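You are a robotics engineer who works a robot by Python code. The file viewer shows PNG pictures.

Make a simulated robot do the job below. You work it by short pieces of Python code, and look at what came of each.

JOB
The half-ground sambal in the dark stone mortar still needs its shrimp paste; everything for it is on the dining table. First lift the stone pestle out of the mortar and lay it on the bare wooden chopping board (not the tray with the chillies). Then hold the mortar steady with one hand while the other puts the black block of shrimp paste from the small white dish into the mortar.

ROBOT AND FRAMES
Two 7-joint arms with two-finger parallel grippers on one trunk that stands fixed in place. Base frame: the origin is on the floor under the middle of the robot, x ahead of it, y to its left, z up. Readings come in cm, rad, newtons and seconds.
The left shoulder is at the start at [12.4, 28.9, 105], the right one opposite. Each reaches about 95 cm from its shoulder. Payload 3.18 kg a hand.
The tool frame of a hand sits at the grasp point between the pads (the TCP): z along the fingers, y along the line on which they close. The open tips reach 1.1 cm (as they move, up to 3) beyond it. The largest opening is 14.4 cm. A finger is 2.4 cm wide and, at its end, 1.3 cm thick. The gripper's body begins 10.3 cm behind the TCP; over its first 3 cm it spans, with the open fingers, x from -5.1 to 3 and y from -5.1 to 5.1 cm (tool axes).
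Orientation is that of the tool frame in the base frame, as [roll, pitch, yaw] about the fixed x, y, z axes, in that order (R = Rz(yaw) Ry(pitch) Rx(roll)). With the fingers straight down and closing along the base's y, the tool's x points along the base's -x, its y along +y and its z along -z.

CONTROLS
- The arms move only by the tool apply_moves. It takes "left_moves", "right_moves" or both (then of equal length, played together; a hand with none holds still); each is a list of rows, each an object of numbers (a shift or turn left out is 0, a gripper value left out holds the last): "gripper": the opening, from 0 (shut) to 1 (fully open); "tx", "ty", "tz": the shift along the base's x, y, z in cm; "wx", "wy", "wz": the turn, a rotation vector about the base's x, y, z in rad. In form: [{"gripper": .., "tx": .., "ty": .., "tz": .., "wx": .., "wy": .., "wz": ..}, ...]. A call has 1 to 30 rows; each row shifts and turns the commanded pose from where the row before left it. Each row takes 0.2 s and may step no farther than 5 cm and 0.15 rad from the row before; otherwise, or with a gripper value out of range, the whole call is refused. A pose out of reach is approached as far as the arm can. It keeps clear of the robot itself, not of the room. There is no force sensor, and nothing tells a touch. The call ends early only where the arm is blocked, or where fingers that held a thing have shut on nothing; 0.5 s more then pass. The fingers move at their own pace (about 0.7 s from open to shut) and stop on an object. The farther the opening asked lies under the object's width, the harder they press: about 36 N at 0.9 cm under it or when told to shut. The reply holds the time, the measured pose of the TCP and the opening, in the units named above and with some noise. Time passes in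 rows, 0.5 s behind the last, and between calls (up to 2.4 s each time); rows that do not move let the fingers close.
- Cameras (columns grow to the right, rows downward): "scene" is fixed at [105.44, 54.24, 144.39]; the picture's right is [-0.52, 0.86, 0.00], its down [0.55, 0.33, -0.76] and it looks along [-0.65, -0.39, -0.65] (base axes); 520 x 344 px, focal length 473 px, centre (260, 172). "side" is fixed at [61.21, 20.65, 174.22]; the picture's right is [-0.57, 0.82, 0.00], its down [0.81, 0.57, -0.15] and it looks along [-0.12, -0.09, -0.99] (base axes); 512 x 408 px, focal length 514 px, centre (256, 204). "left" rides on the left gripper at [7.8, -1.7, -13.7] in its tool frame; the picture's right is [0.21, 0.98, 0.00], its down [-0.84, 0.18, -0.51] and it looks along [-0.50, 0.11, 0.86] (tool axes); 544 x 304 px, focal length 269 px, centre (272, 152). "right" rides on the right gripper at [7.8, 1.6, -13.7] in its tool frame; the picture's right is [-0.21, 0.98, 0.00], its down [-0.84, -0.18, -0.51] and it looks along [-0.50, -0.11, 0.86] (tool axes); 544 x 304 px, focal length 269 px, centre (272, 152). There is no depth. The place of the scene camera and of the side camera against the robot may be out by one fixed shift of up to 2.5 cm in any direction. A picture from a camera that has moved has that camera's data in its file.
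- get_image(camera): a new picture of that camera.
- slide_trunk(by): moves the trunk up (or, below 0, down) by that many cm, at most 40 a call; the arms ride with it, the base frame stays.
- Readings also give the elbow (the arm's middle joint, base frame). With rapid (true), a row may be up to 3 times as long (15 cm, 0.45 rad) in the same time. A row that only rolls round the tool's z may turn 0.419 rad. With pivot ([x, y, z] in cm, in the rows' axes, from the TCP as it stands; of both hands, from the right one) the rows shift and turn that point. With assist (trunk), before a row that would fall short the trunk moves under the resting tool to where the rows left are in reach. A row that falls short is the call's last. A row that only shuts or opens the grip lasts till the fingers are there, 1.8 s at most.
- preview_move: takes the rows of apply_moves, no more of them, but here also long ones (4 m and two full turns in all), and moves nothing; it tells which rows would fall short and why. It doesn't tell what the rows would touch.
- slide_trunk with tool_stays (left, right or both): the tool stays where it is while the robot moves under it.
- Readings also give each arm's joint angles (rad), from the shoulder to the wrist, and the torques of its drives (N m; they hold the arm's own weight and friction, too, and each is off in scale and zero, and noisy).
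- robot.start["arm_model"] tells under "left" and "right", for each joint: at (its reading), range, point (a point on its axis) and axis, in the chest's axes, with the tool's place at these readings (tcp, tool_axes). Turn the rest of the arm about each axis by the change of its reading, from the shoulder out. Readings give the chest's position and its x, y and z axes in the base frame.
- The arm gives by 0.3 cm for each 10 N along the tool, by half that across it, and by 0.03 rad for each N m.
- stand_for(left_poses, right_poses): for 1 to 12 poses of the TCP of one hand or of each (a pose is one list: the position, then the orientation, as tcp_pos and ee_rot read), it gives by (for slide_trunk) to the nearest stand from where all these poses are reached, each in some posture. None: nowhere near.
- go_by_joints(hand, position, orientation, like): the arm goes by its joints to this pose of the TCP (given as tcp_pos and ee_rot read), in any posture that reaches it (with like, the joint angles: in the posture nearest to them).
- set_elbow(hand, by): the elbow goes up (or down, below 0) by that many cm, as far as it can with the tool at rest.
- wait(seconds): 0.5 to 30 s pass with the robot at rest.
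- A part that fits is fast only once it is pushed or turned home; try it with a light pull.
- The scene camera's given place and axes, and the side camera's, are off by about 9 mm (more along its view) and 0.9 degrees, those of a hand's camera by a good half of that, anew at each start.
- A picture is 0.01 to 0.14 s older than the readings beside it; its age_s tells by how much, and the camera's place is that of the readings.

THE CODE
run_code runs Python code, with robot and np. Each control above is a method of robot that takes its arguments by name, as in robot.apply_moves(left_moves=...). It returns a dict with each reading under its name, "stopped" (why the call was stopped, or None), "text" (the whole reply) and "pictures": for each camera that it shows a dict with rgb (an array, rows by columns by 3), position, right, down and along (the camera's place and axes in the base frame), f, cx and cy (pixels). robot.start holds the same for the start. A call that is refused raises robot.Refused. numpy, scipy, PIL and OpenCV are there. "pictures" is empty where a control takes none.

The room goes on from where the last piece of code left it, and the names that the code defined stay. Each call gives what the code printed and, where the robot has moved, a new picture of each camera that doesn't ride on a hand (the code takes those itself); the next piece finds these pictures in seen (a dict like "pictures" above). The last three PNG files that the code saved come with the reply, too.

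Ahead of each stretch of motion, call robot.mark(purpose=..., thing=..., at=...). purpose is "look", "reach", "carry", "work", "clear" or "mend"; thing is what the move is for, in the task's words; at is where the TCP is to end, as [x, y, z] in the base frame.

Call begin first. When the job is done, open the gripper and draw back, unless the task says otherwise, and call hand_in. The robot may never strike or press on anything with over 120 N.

Request:
begin()

```text
The code runs in /workdir/runs/start0.
time: 0.0
left_tcp_pos: [45.77, 51.94, 100.69]
left_ee_rot: [3.141, 0.0, -3.142]
left_opening: 14.36
left_joint angles: [0.503, 2.215, -0.024, 1.913, 2.77, -1.782, 0.813]
left_joint torques: [6.64, 14.33, 8.74, -4.77, 0.09, 0.1, -0.21]
left_elbow: [12.69, 58.19, 127.31]
right_tcp_pos: [41.84, 3.15, 105.93]
right_ee_rot: [-3.139, -0.004, -3.141]
right_opening: 14.35
right_joint angles: [2.651, 0.131, -1.555, 1.714, -1.475, 1.916, -2.171]
right_joint torques: [24.55, 5.56, 5.58, -9.45, -0.06, -0.09, -0.05]
right_elbow: [40.18, -30.5, 128.82]
trunk travel left (down, up): [-13.6, 23.3]
chest position: [10.5, -0.05, 105.68]
chest axes: [[0.9326, 0.0, -0.361], [0.0, 1.0, 0.0], [0.361, 0.0, 0.9326]]
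at 0 s; pictures: scene, side
```

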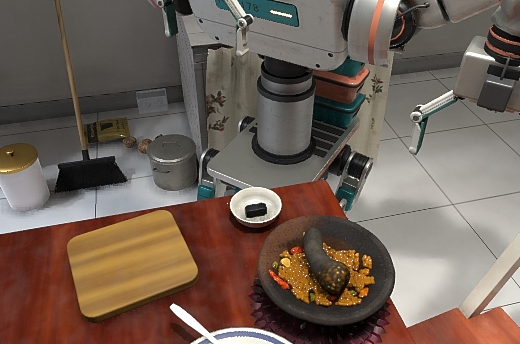

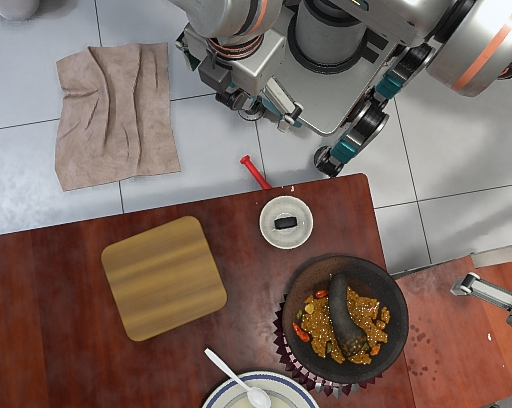

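```python
from PIL import Image
import cv2, json
print(robot.start.keys())
print(robot.start['arm_model'])
P={}
for c in ['scene','side','left','right']:
    r=robot.get_image(camera=c)
    P[c]=r['pictures'][c]
    print(c,{k:v for k,v in P[c].items() if k!='rgb'})
def up(p,name,s=3,box=None):
    im=Image.fromarray(np.asarray(p['rgb']).astype(np.uint8))
    if box: im=im.crop(box)
    im=im.resize((im.width*s,im.height*s),Image.LANCZOS); im.save(name)
up(P['scene'],'a.png');up(P['side'],'b.png')
Image.fromarray(np.vstack([P['left']['rgb'],P['right']['rgb']])).resize((1088,1216),Image.LANCZOS).save('c.png')
```

```text
dict_keys(['stopped', 'text', 'time', 'left_tcp_pos', 'left_ee_rot', 'left_opening', 'left_joint angles', 'left_joint torques', 'left_elbow', 'right_tcp_pos', 'right_ee_rot', 'right_opening', 'right_joint angles', 'right_joint torques', 'right_elbow', 'trunk travel left (down, up)', 'chest position', 'chest axes', 'pictures', 'arm_model'])
{'left': {'at': [0.50318, 2.21447, -0.02478, 1.91253, 2.76966, -1.78268, 0.81297], 'range': [[-1.15192, 2.96706], [-0.40143, 2.56563], [-2.56563, 2.56563], [0.03491, 2.51327], [-2.86234, 2.86234], [-2.86234, 2.86234], [-3.00197, 3.00197]], 'point': [[2.0, 21.56, 0.0], [2.0, 28.86, 0.0], [-1.16, 37.59, 5.74], [-5.76, 58.02, 20.59], [4.32, 57.66, 25.44], [25.6, 51.86, 31.42], [27.58, 51.86, 26.29]], 'axis': [[0.0, -1.0, 0.0], [0.8761, 0.0, 0.4822], [0.2894, -0.7998, -0.5258], [0.3639, 0.6, -0.7125], [-0.9311, 0.254, -0.2617], [-0.7668, -0.5958, 0.239], [-0.3614, -0.0004, 0.9324]], 'slides': [False, False, False, False, False, False, False], 'tcp': [34.67, 51.87, 8.02], 'tool_axes': [[-0.9324, -0.0006, -0.3614], [-0.0007, 1.0, 0.0001], [0.3614, 0.0004, -0.9324]]}, 'right': {'at': [2.65168, 0.13142, -1.55561, 1.71374, -1.47463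, 1.91602, -2.17067], 'range': [[-1.15192, 2.96706], [-0.40143, 2.56563], [-2.56563, 2.56563], [0.03491, 2.51327], [-2.86234, 2.86234], [-2.86234, 2.86234], [-3.00197, 3.00197]], 'point': [[2.0, -21.56, 0.0], [2.0, -28.86, 0.0], [7.1, -30.29, 9.55], [19.14, -30.53, 32.22], [20.4, -19.74, 34.95], [19.98, 3.1, 34.88], [21.96, 3.1, 29.75]], 'axis': [[0.0, -1.0, 0.0], [0.8823, 0.0, -0.4706], [0.4666, -0.131, 0.8747], [-0.8832, -0.015, 0.4688], [-0.0186, 0.9998, -0.0031], [-0.4868, 0.4889, -0.7239], [0.36, 0.0001, -0.933]], 'slides': [False, False, False, False, False, False, False], 'tcp': [29.01, 3.11, 11.46], 'tool_axes': [[-0.933, 0.0, -0.36], [0.0, 1.0, 0.0002], [0.36, 0.0001, -0.933]]}}
scene {'position': array([105.44,  54.24, 144.39]), 'right': array([-0.5167,  0.8562,  0.    ]), 'down': array([ 0.5542,  0.3344, -0.7622]), 'along': array([-0.6526, -0.3938, -0.6473]), 'f': 472.6, 'cx': 260.0, 'cy': 172.0, 'age_s': 0.031}
side {'position': array([ 61.21,  20.65, 174.22]), 'right': array([-0.5723,  0.82  ,  0.    ]), 'down': array([ 0.8106,  0.5657, -0.1513]), 'along': array([-0.1241, -0.0866, -0.9885]), 'f': 513.8, 'cx': 256.0, 'cy': 204.0, 'age_s': 0.051}
left {'position': array([ 38.07,  50.2 , 114.44]), 'right': array([-2.102e-01,  9.777e-01,  9.000e-04]), 'down': array([0.8416, 0.1805, 0.509 ]), 'along': array([ 0.4974,  0.1078, -0.8607]), 'f': 268.9, 'cx': 272.0, 'cy': 152.0, 'age_s': 0.049}
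right {'position': array([ 34.06,   4.74, 119.7 ]), 'right': array([0.2076, 0.9782, 0.001 ]), 'down': array([ 0.8437, -0.1796,  0.5058]), 'along': array([ 0.4949, -0.1042, -0.8627]), 'f': 268.9, 'cx': 272.0, 'cy': 152.0, 'age_s': 0.04}
at 0 s; pictures: a.png, b.png, c.png
```

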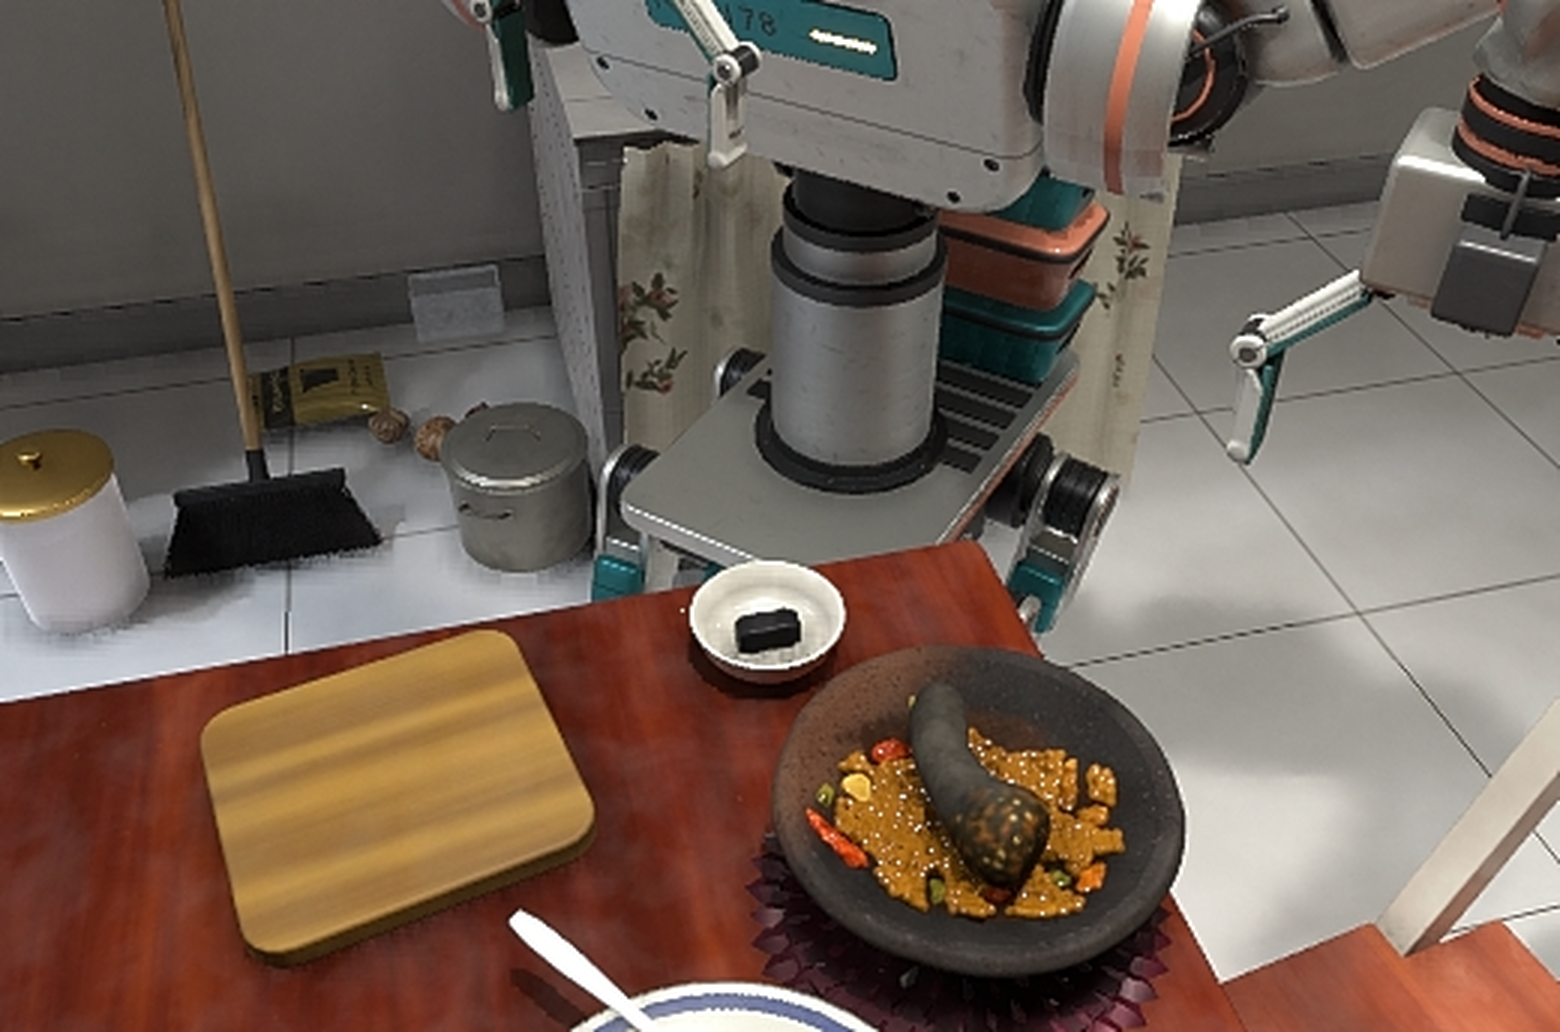

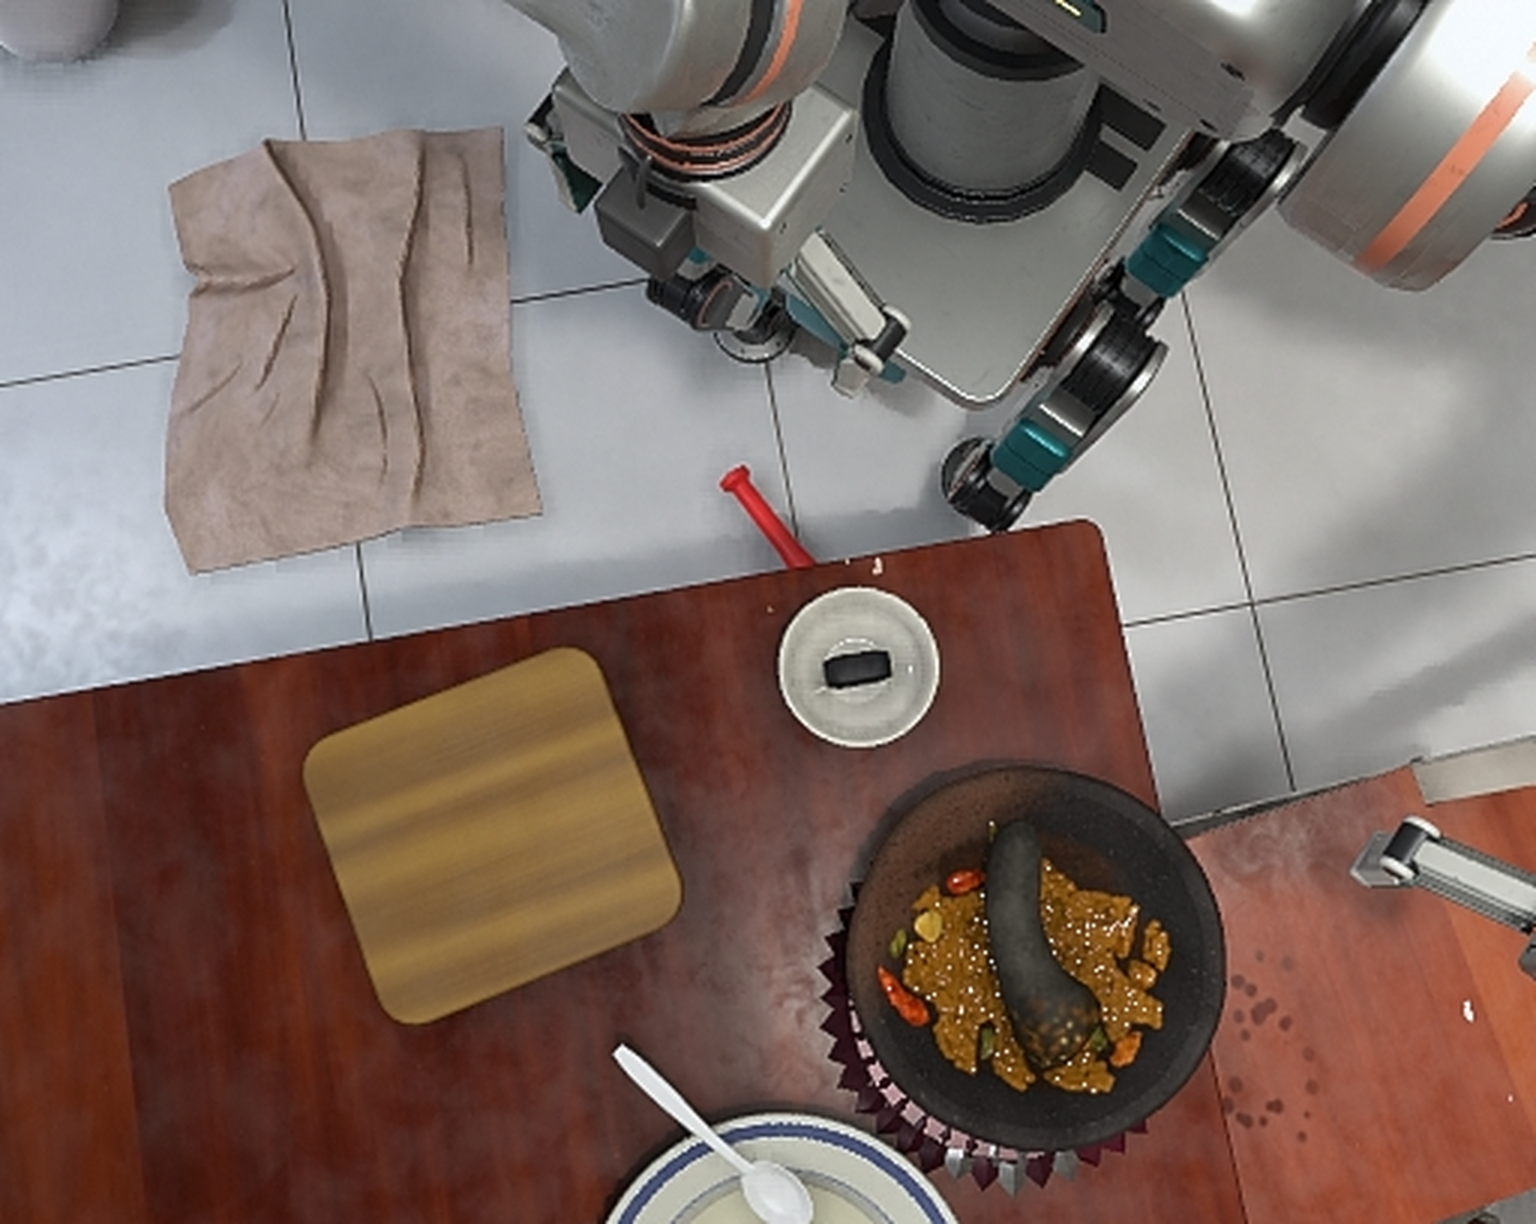

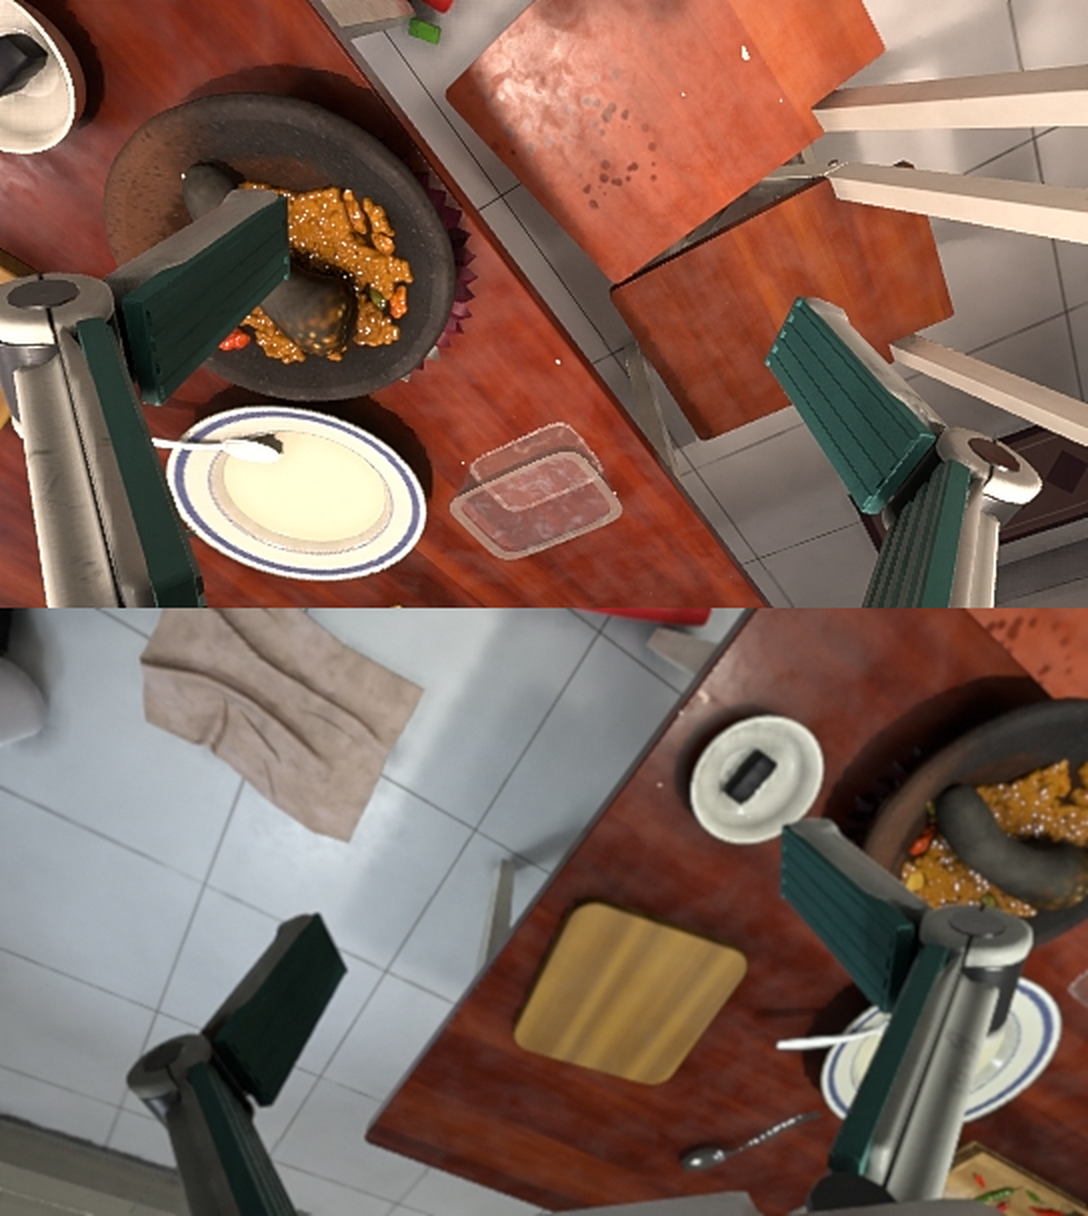

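```python
from PIL import ImageDraw
def grid(p,name,box,s,step=10,pts=None):
    im=Image.fromarray(np.asarray(p['rgb']).astype(np.uint8)).crop(box)
    im=im.resize((im.width*s,im.height*s),Image.BICUBIC)
    d=ImageDraw.Draw(im)
    for x in range((box[0]//step+1)*step,box[2],step):
        d.line([((x-box[0])*s,0),((x-box[0])*s,8)],fill=(0,255,255)); d.text(((x-box[0])*s+2,8),str(x),fill=(0,255,255))
    for y in range((box[1]//step+1)*step,box[3],step):
        d.line([(0,(y-box[1])*s),(8,(y-box[1])*s)],fill=(0,255,255)); d.text((10,(y-box[1])*s-4),str(y),fill=(0,255,255))
    if pts is not None:
        for q in pts:
            x,y=(q[0]-box[0])*s,(q[1]-box[1])*s
            d.ellipse([x-2,y-2,x+2,y+2],fill=(0,255,0))
    im.save(name)
def avg(c,n=6):
    ps=[robot.get_image(camera=c)['pictures'][c] for i in range(n)]
    p=dict(ps[0]); p['rgb']=np.mean([q['rgb'] for q in ps],0)
    for k in ['position','right','down','along']: p[k]=np.mean([q[k] for q in ps],0)
    return p
def gam(p,g=0.65):
    q=dict(p); q['rgb']=255*(np.asarray(p['rgb'])/255.)**g; return q
P={c:avg(c) for c in ['scene','side','left','right']}
grid(gam(P['scene']),'a.png',(215,170,415,344),7)
grid(gam(P['side']),'b.png',(245,165,425,408),6)
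grid(gam(P['left']),'c.png',(0,0,260,230),6)
```

```text
at 0 s; pictures: a.png, b.png, c.png
```

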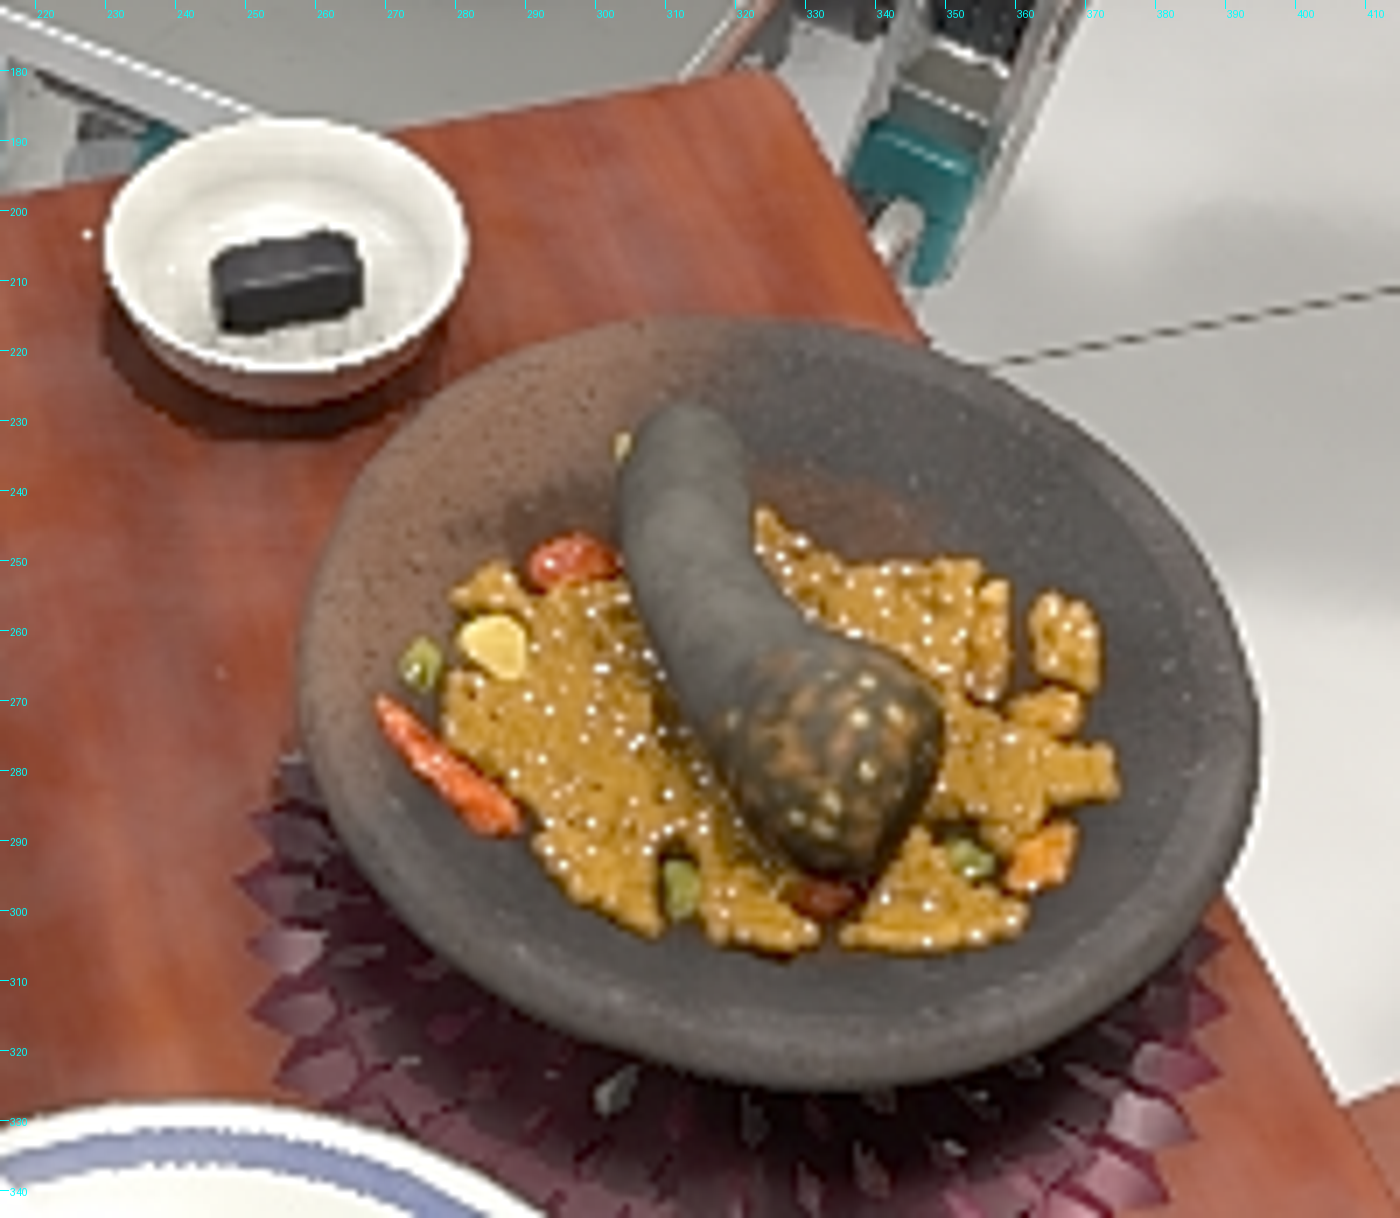

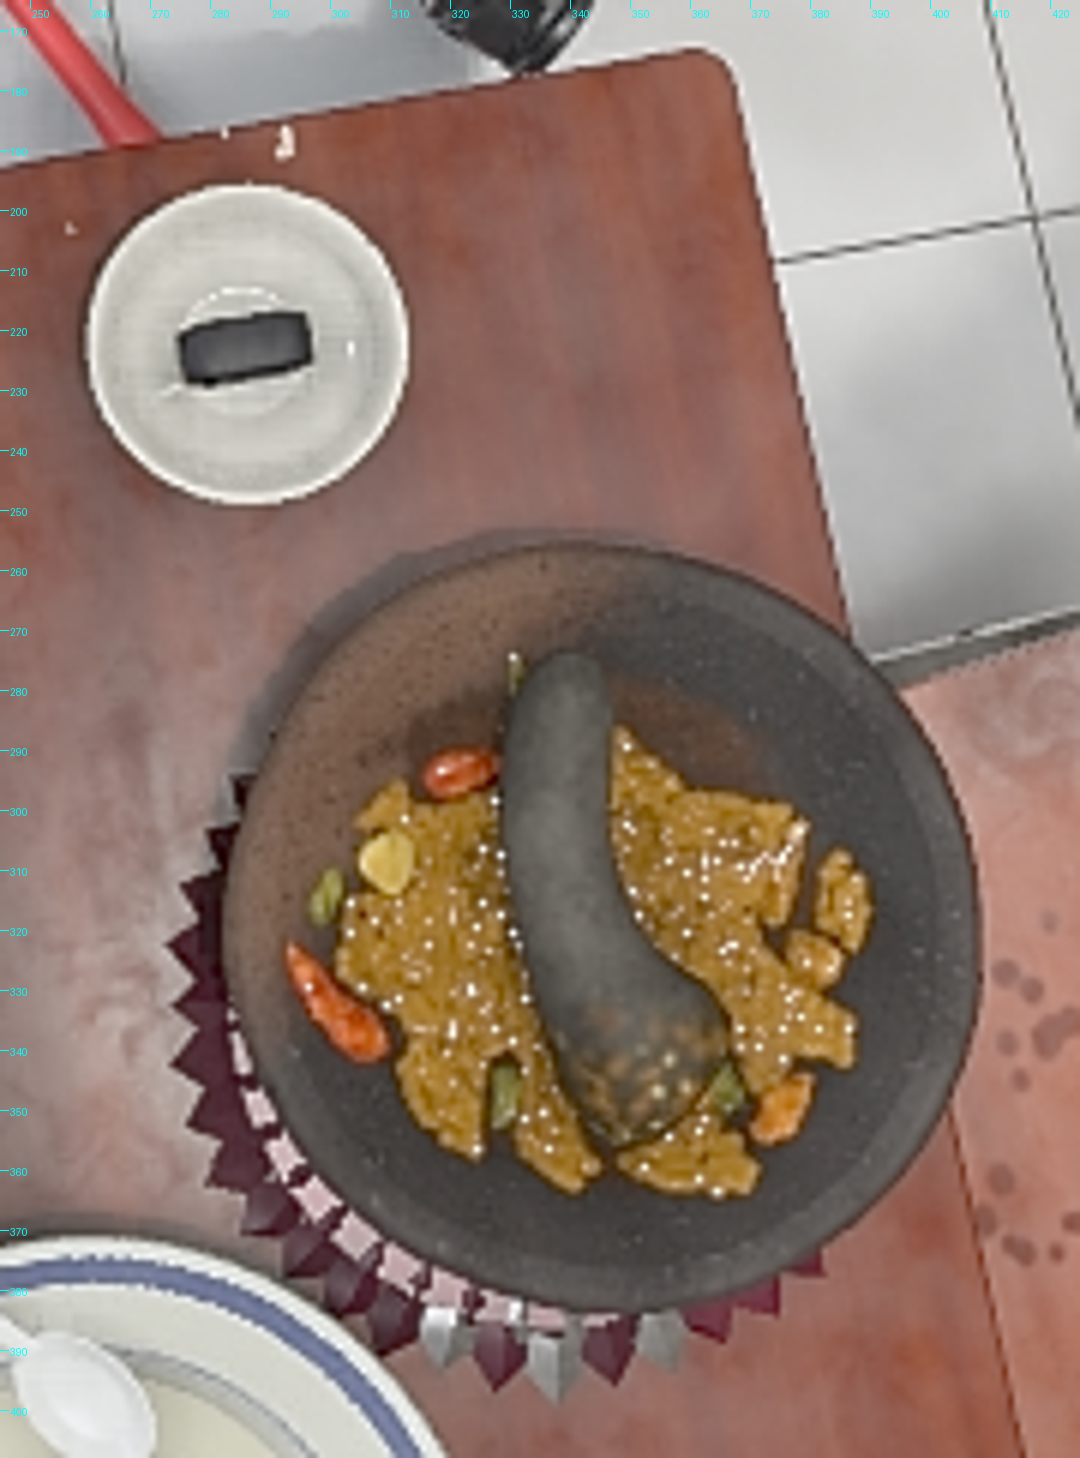

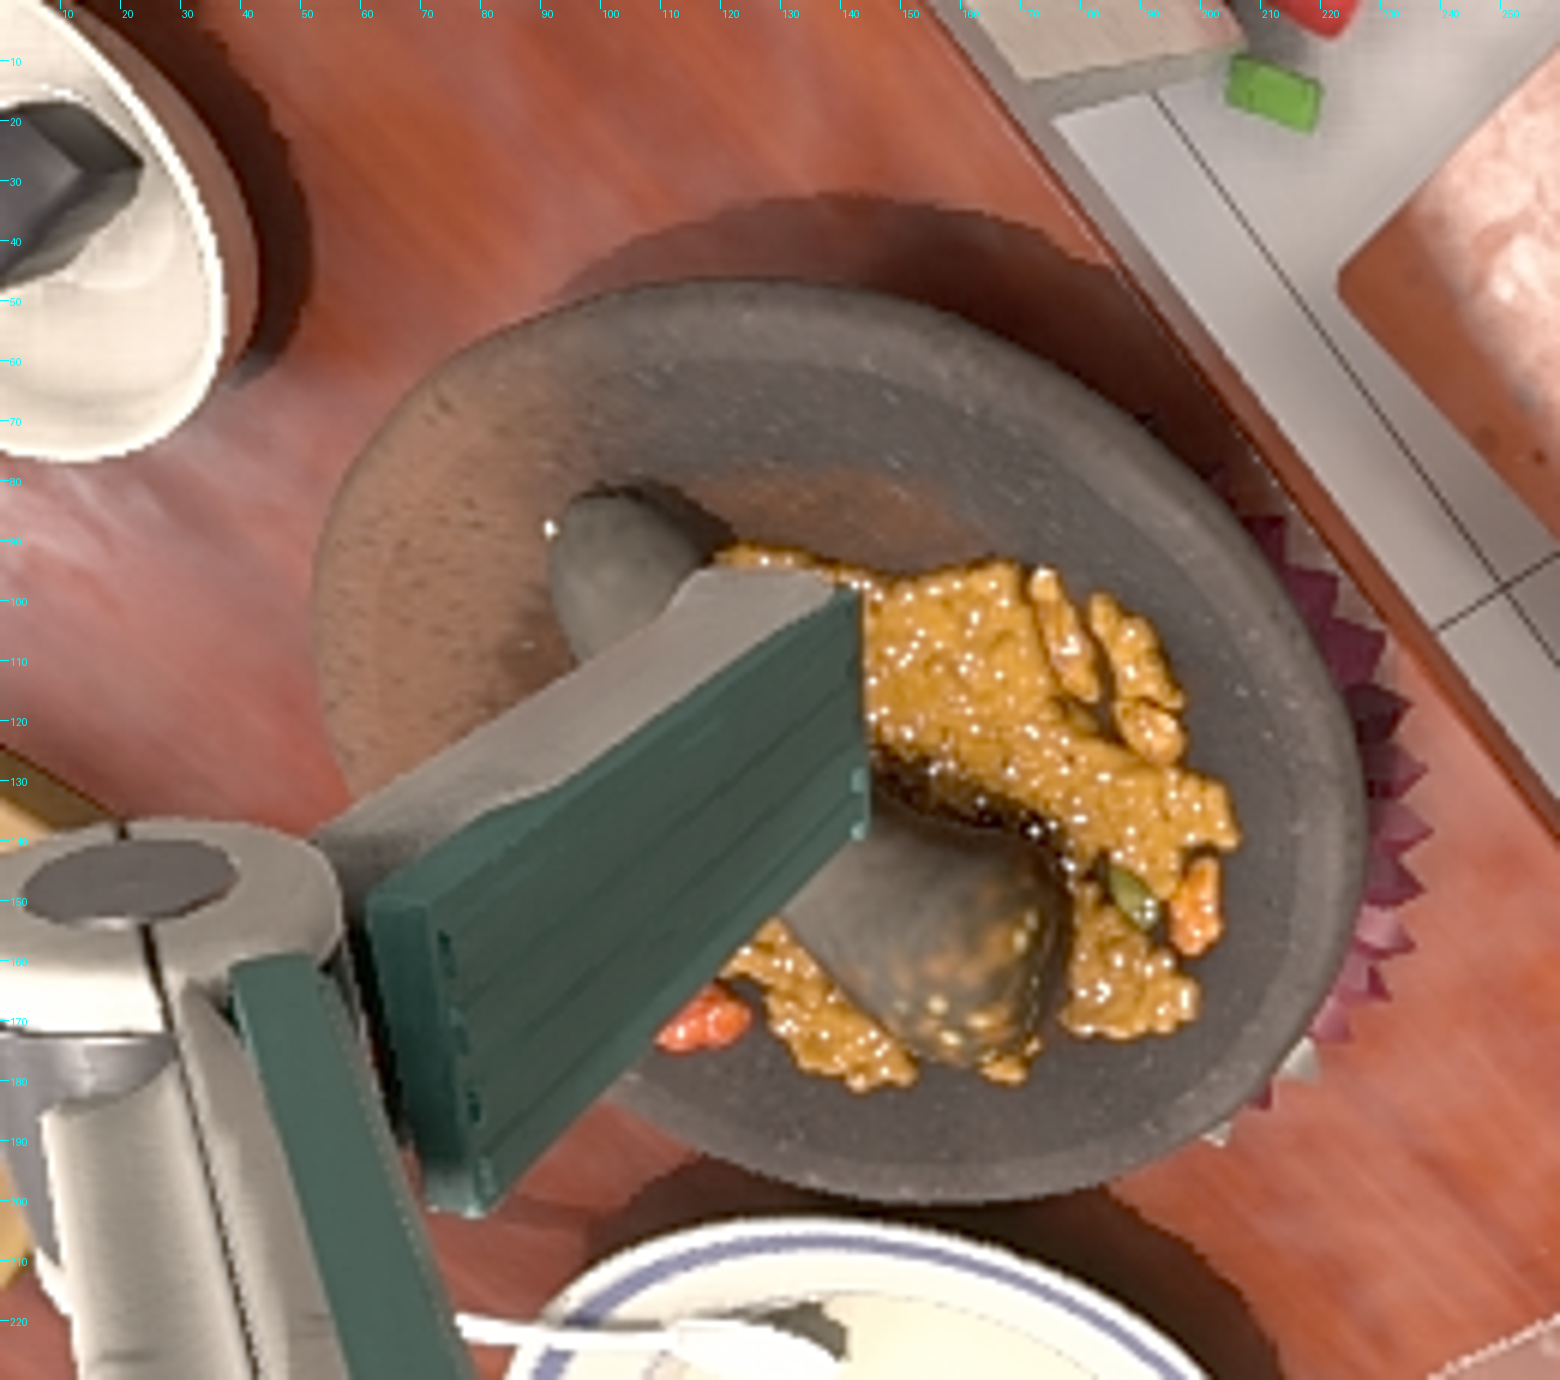

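```python
grid(gam(P['right']),'a.png',(320,20,544,200),7)
grid(gam(P['right']),'b.png',(230,130,460,304),7)
grid(gam(P['side']),'c.png',(90,170,310,408),6)
```

```text
at 0 s; pictures: a.png, b.png, c.png
```

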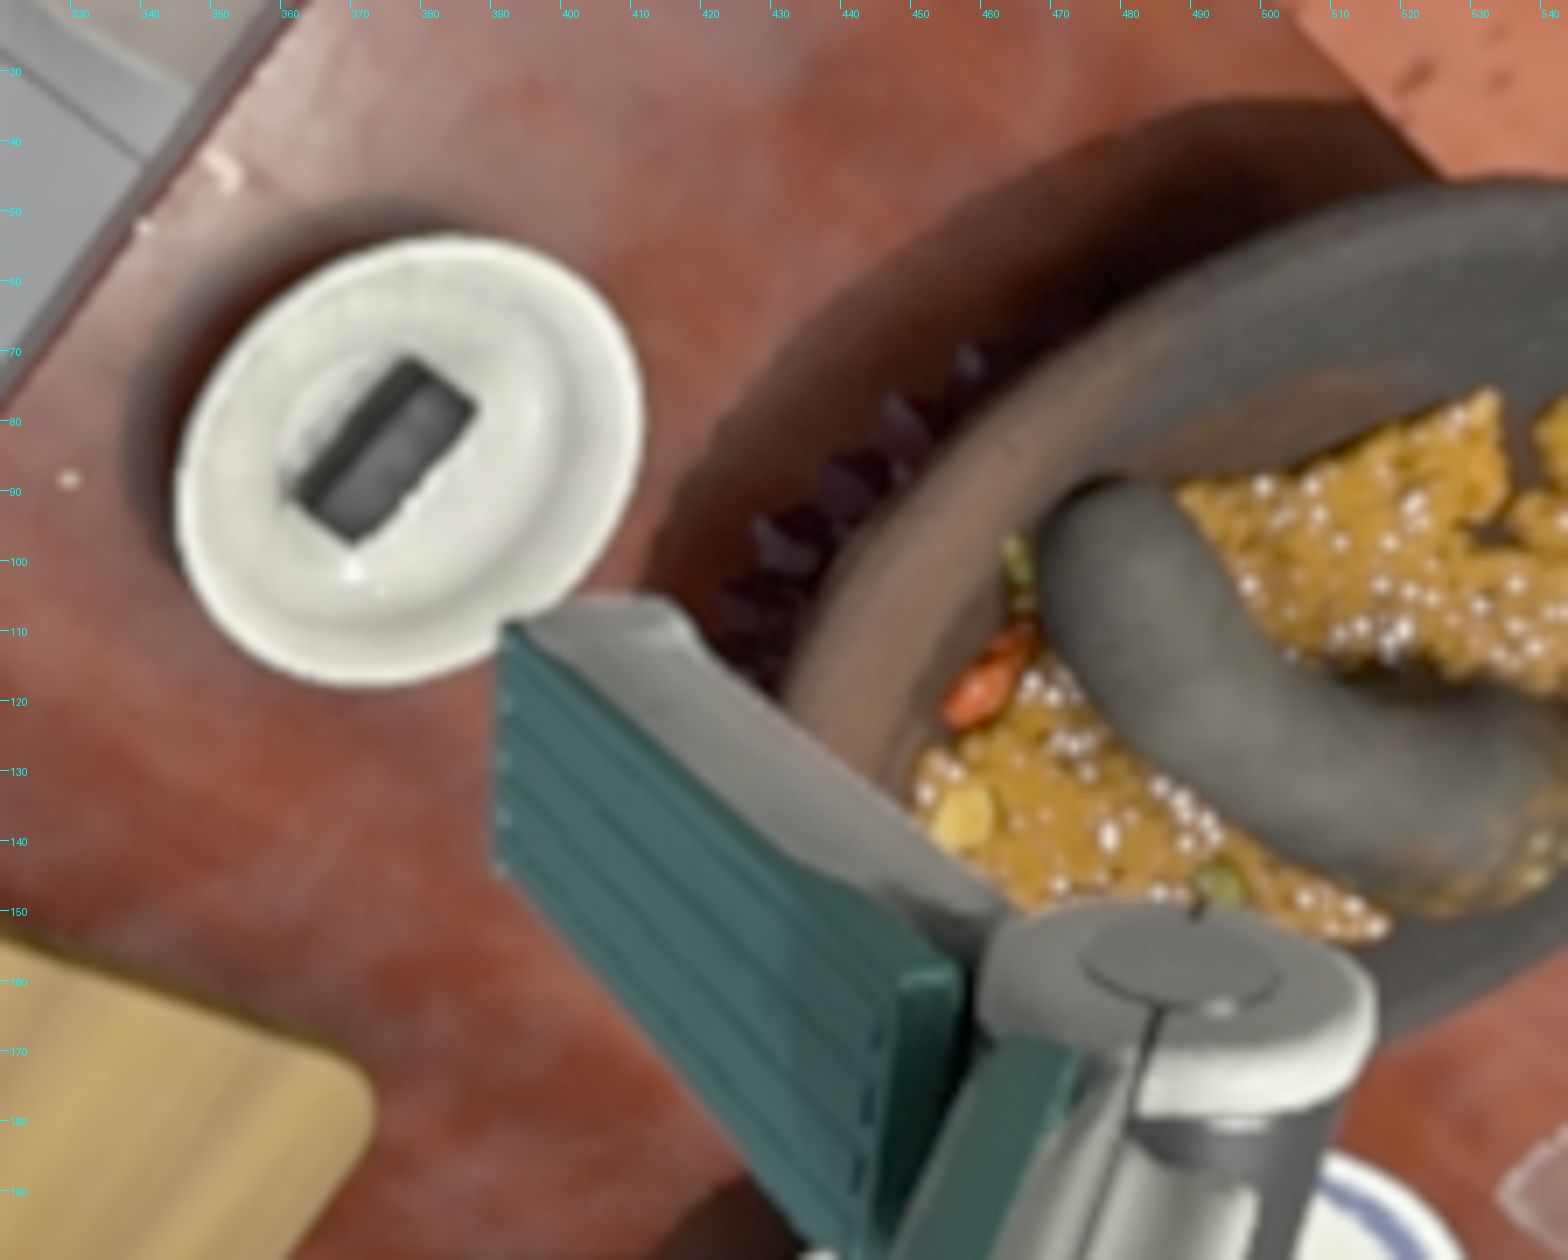

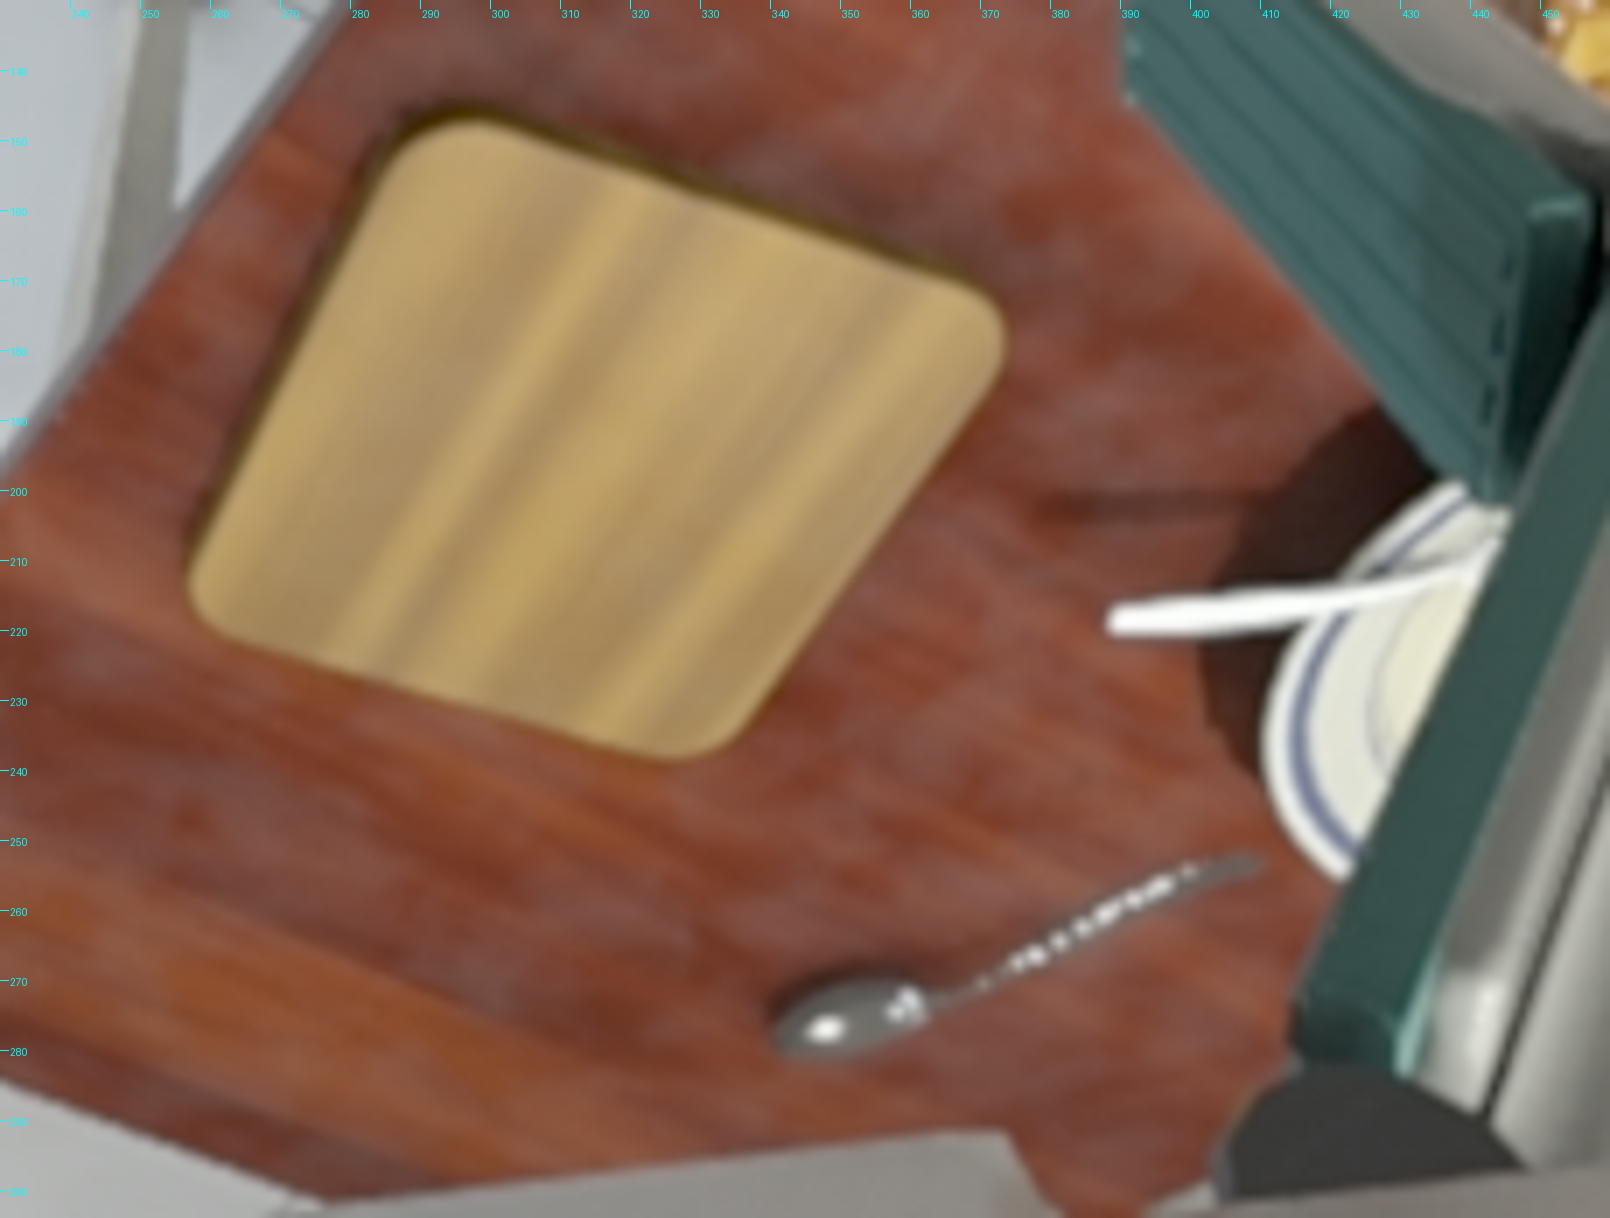

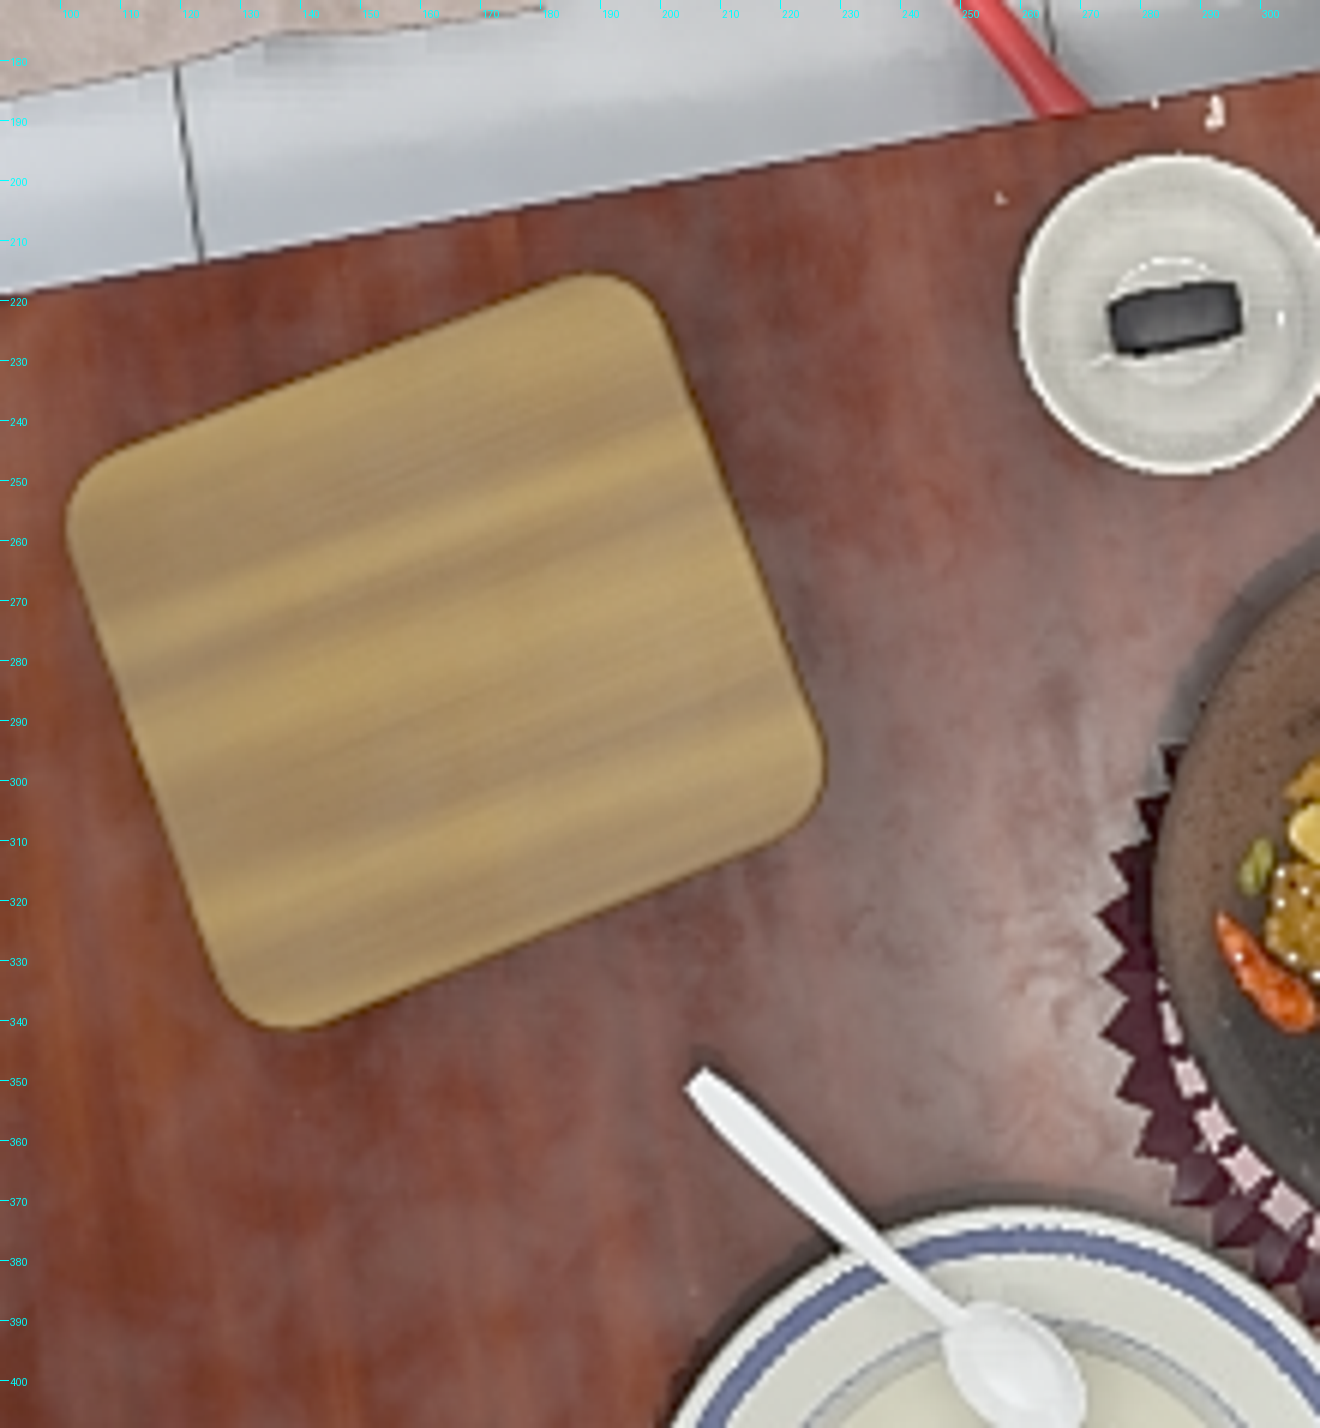

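```python
grid(gam(P['scene']),'a.png',(50,180,270,344),7)
grid(gam(P['scene']),'b1.png',(145,0,265,70),7)
grid(gam(P['scene']),'b2.png',(395,90,515,160),7)
grid(gam(P['side']),'b3.png',(230,70,350,140),7)
grid(gam(P['side']),'b4.png',(392,250,512,320),7)
ims=[np.array(Image.open(f'b{i}.png')) for i in range(1,5)]
Image.fromarray(np.vstack([np.hstack(ims[:2]),np.hstack(ims[2:])])).save('b.png')
grid(gam(P['scene']),'a.png',(50,180,270,344),7)
grid(gam(P['left']),'c.png',(200,0,460,200),6)
```

```text
at 0 s; pictures: b.png, a.png, c.png
```

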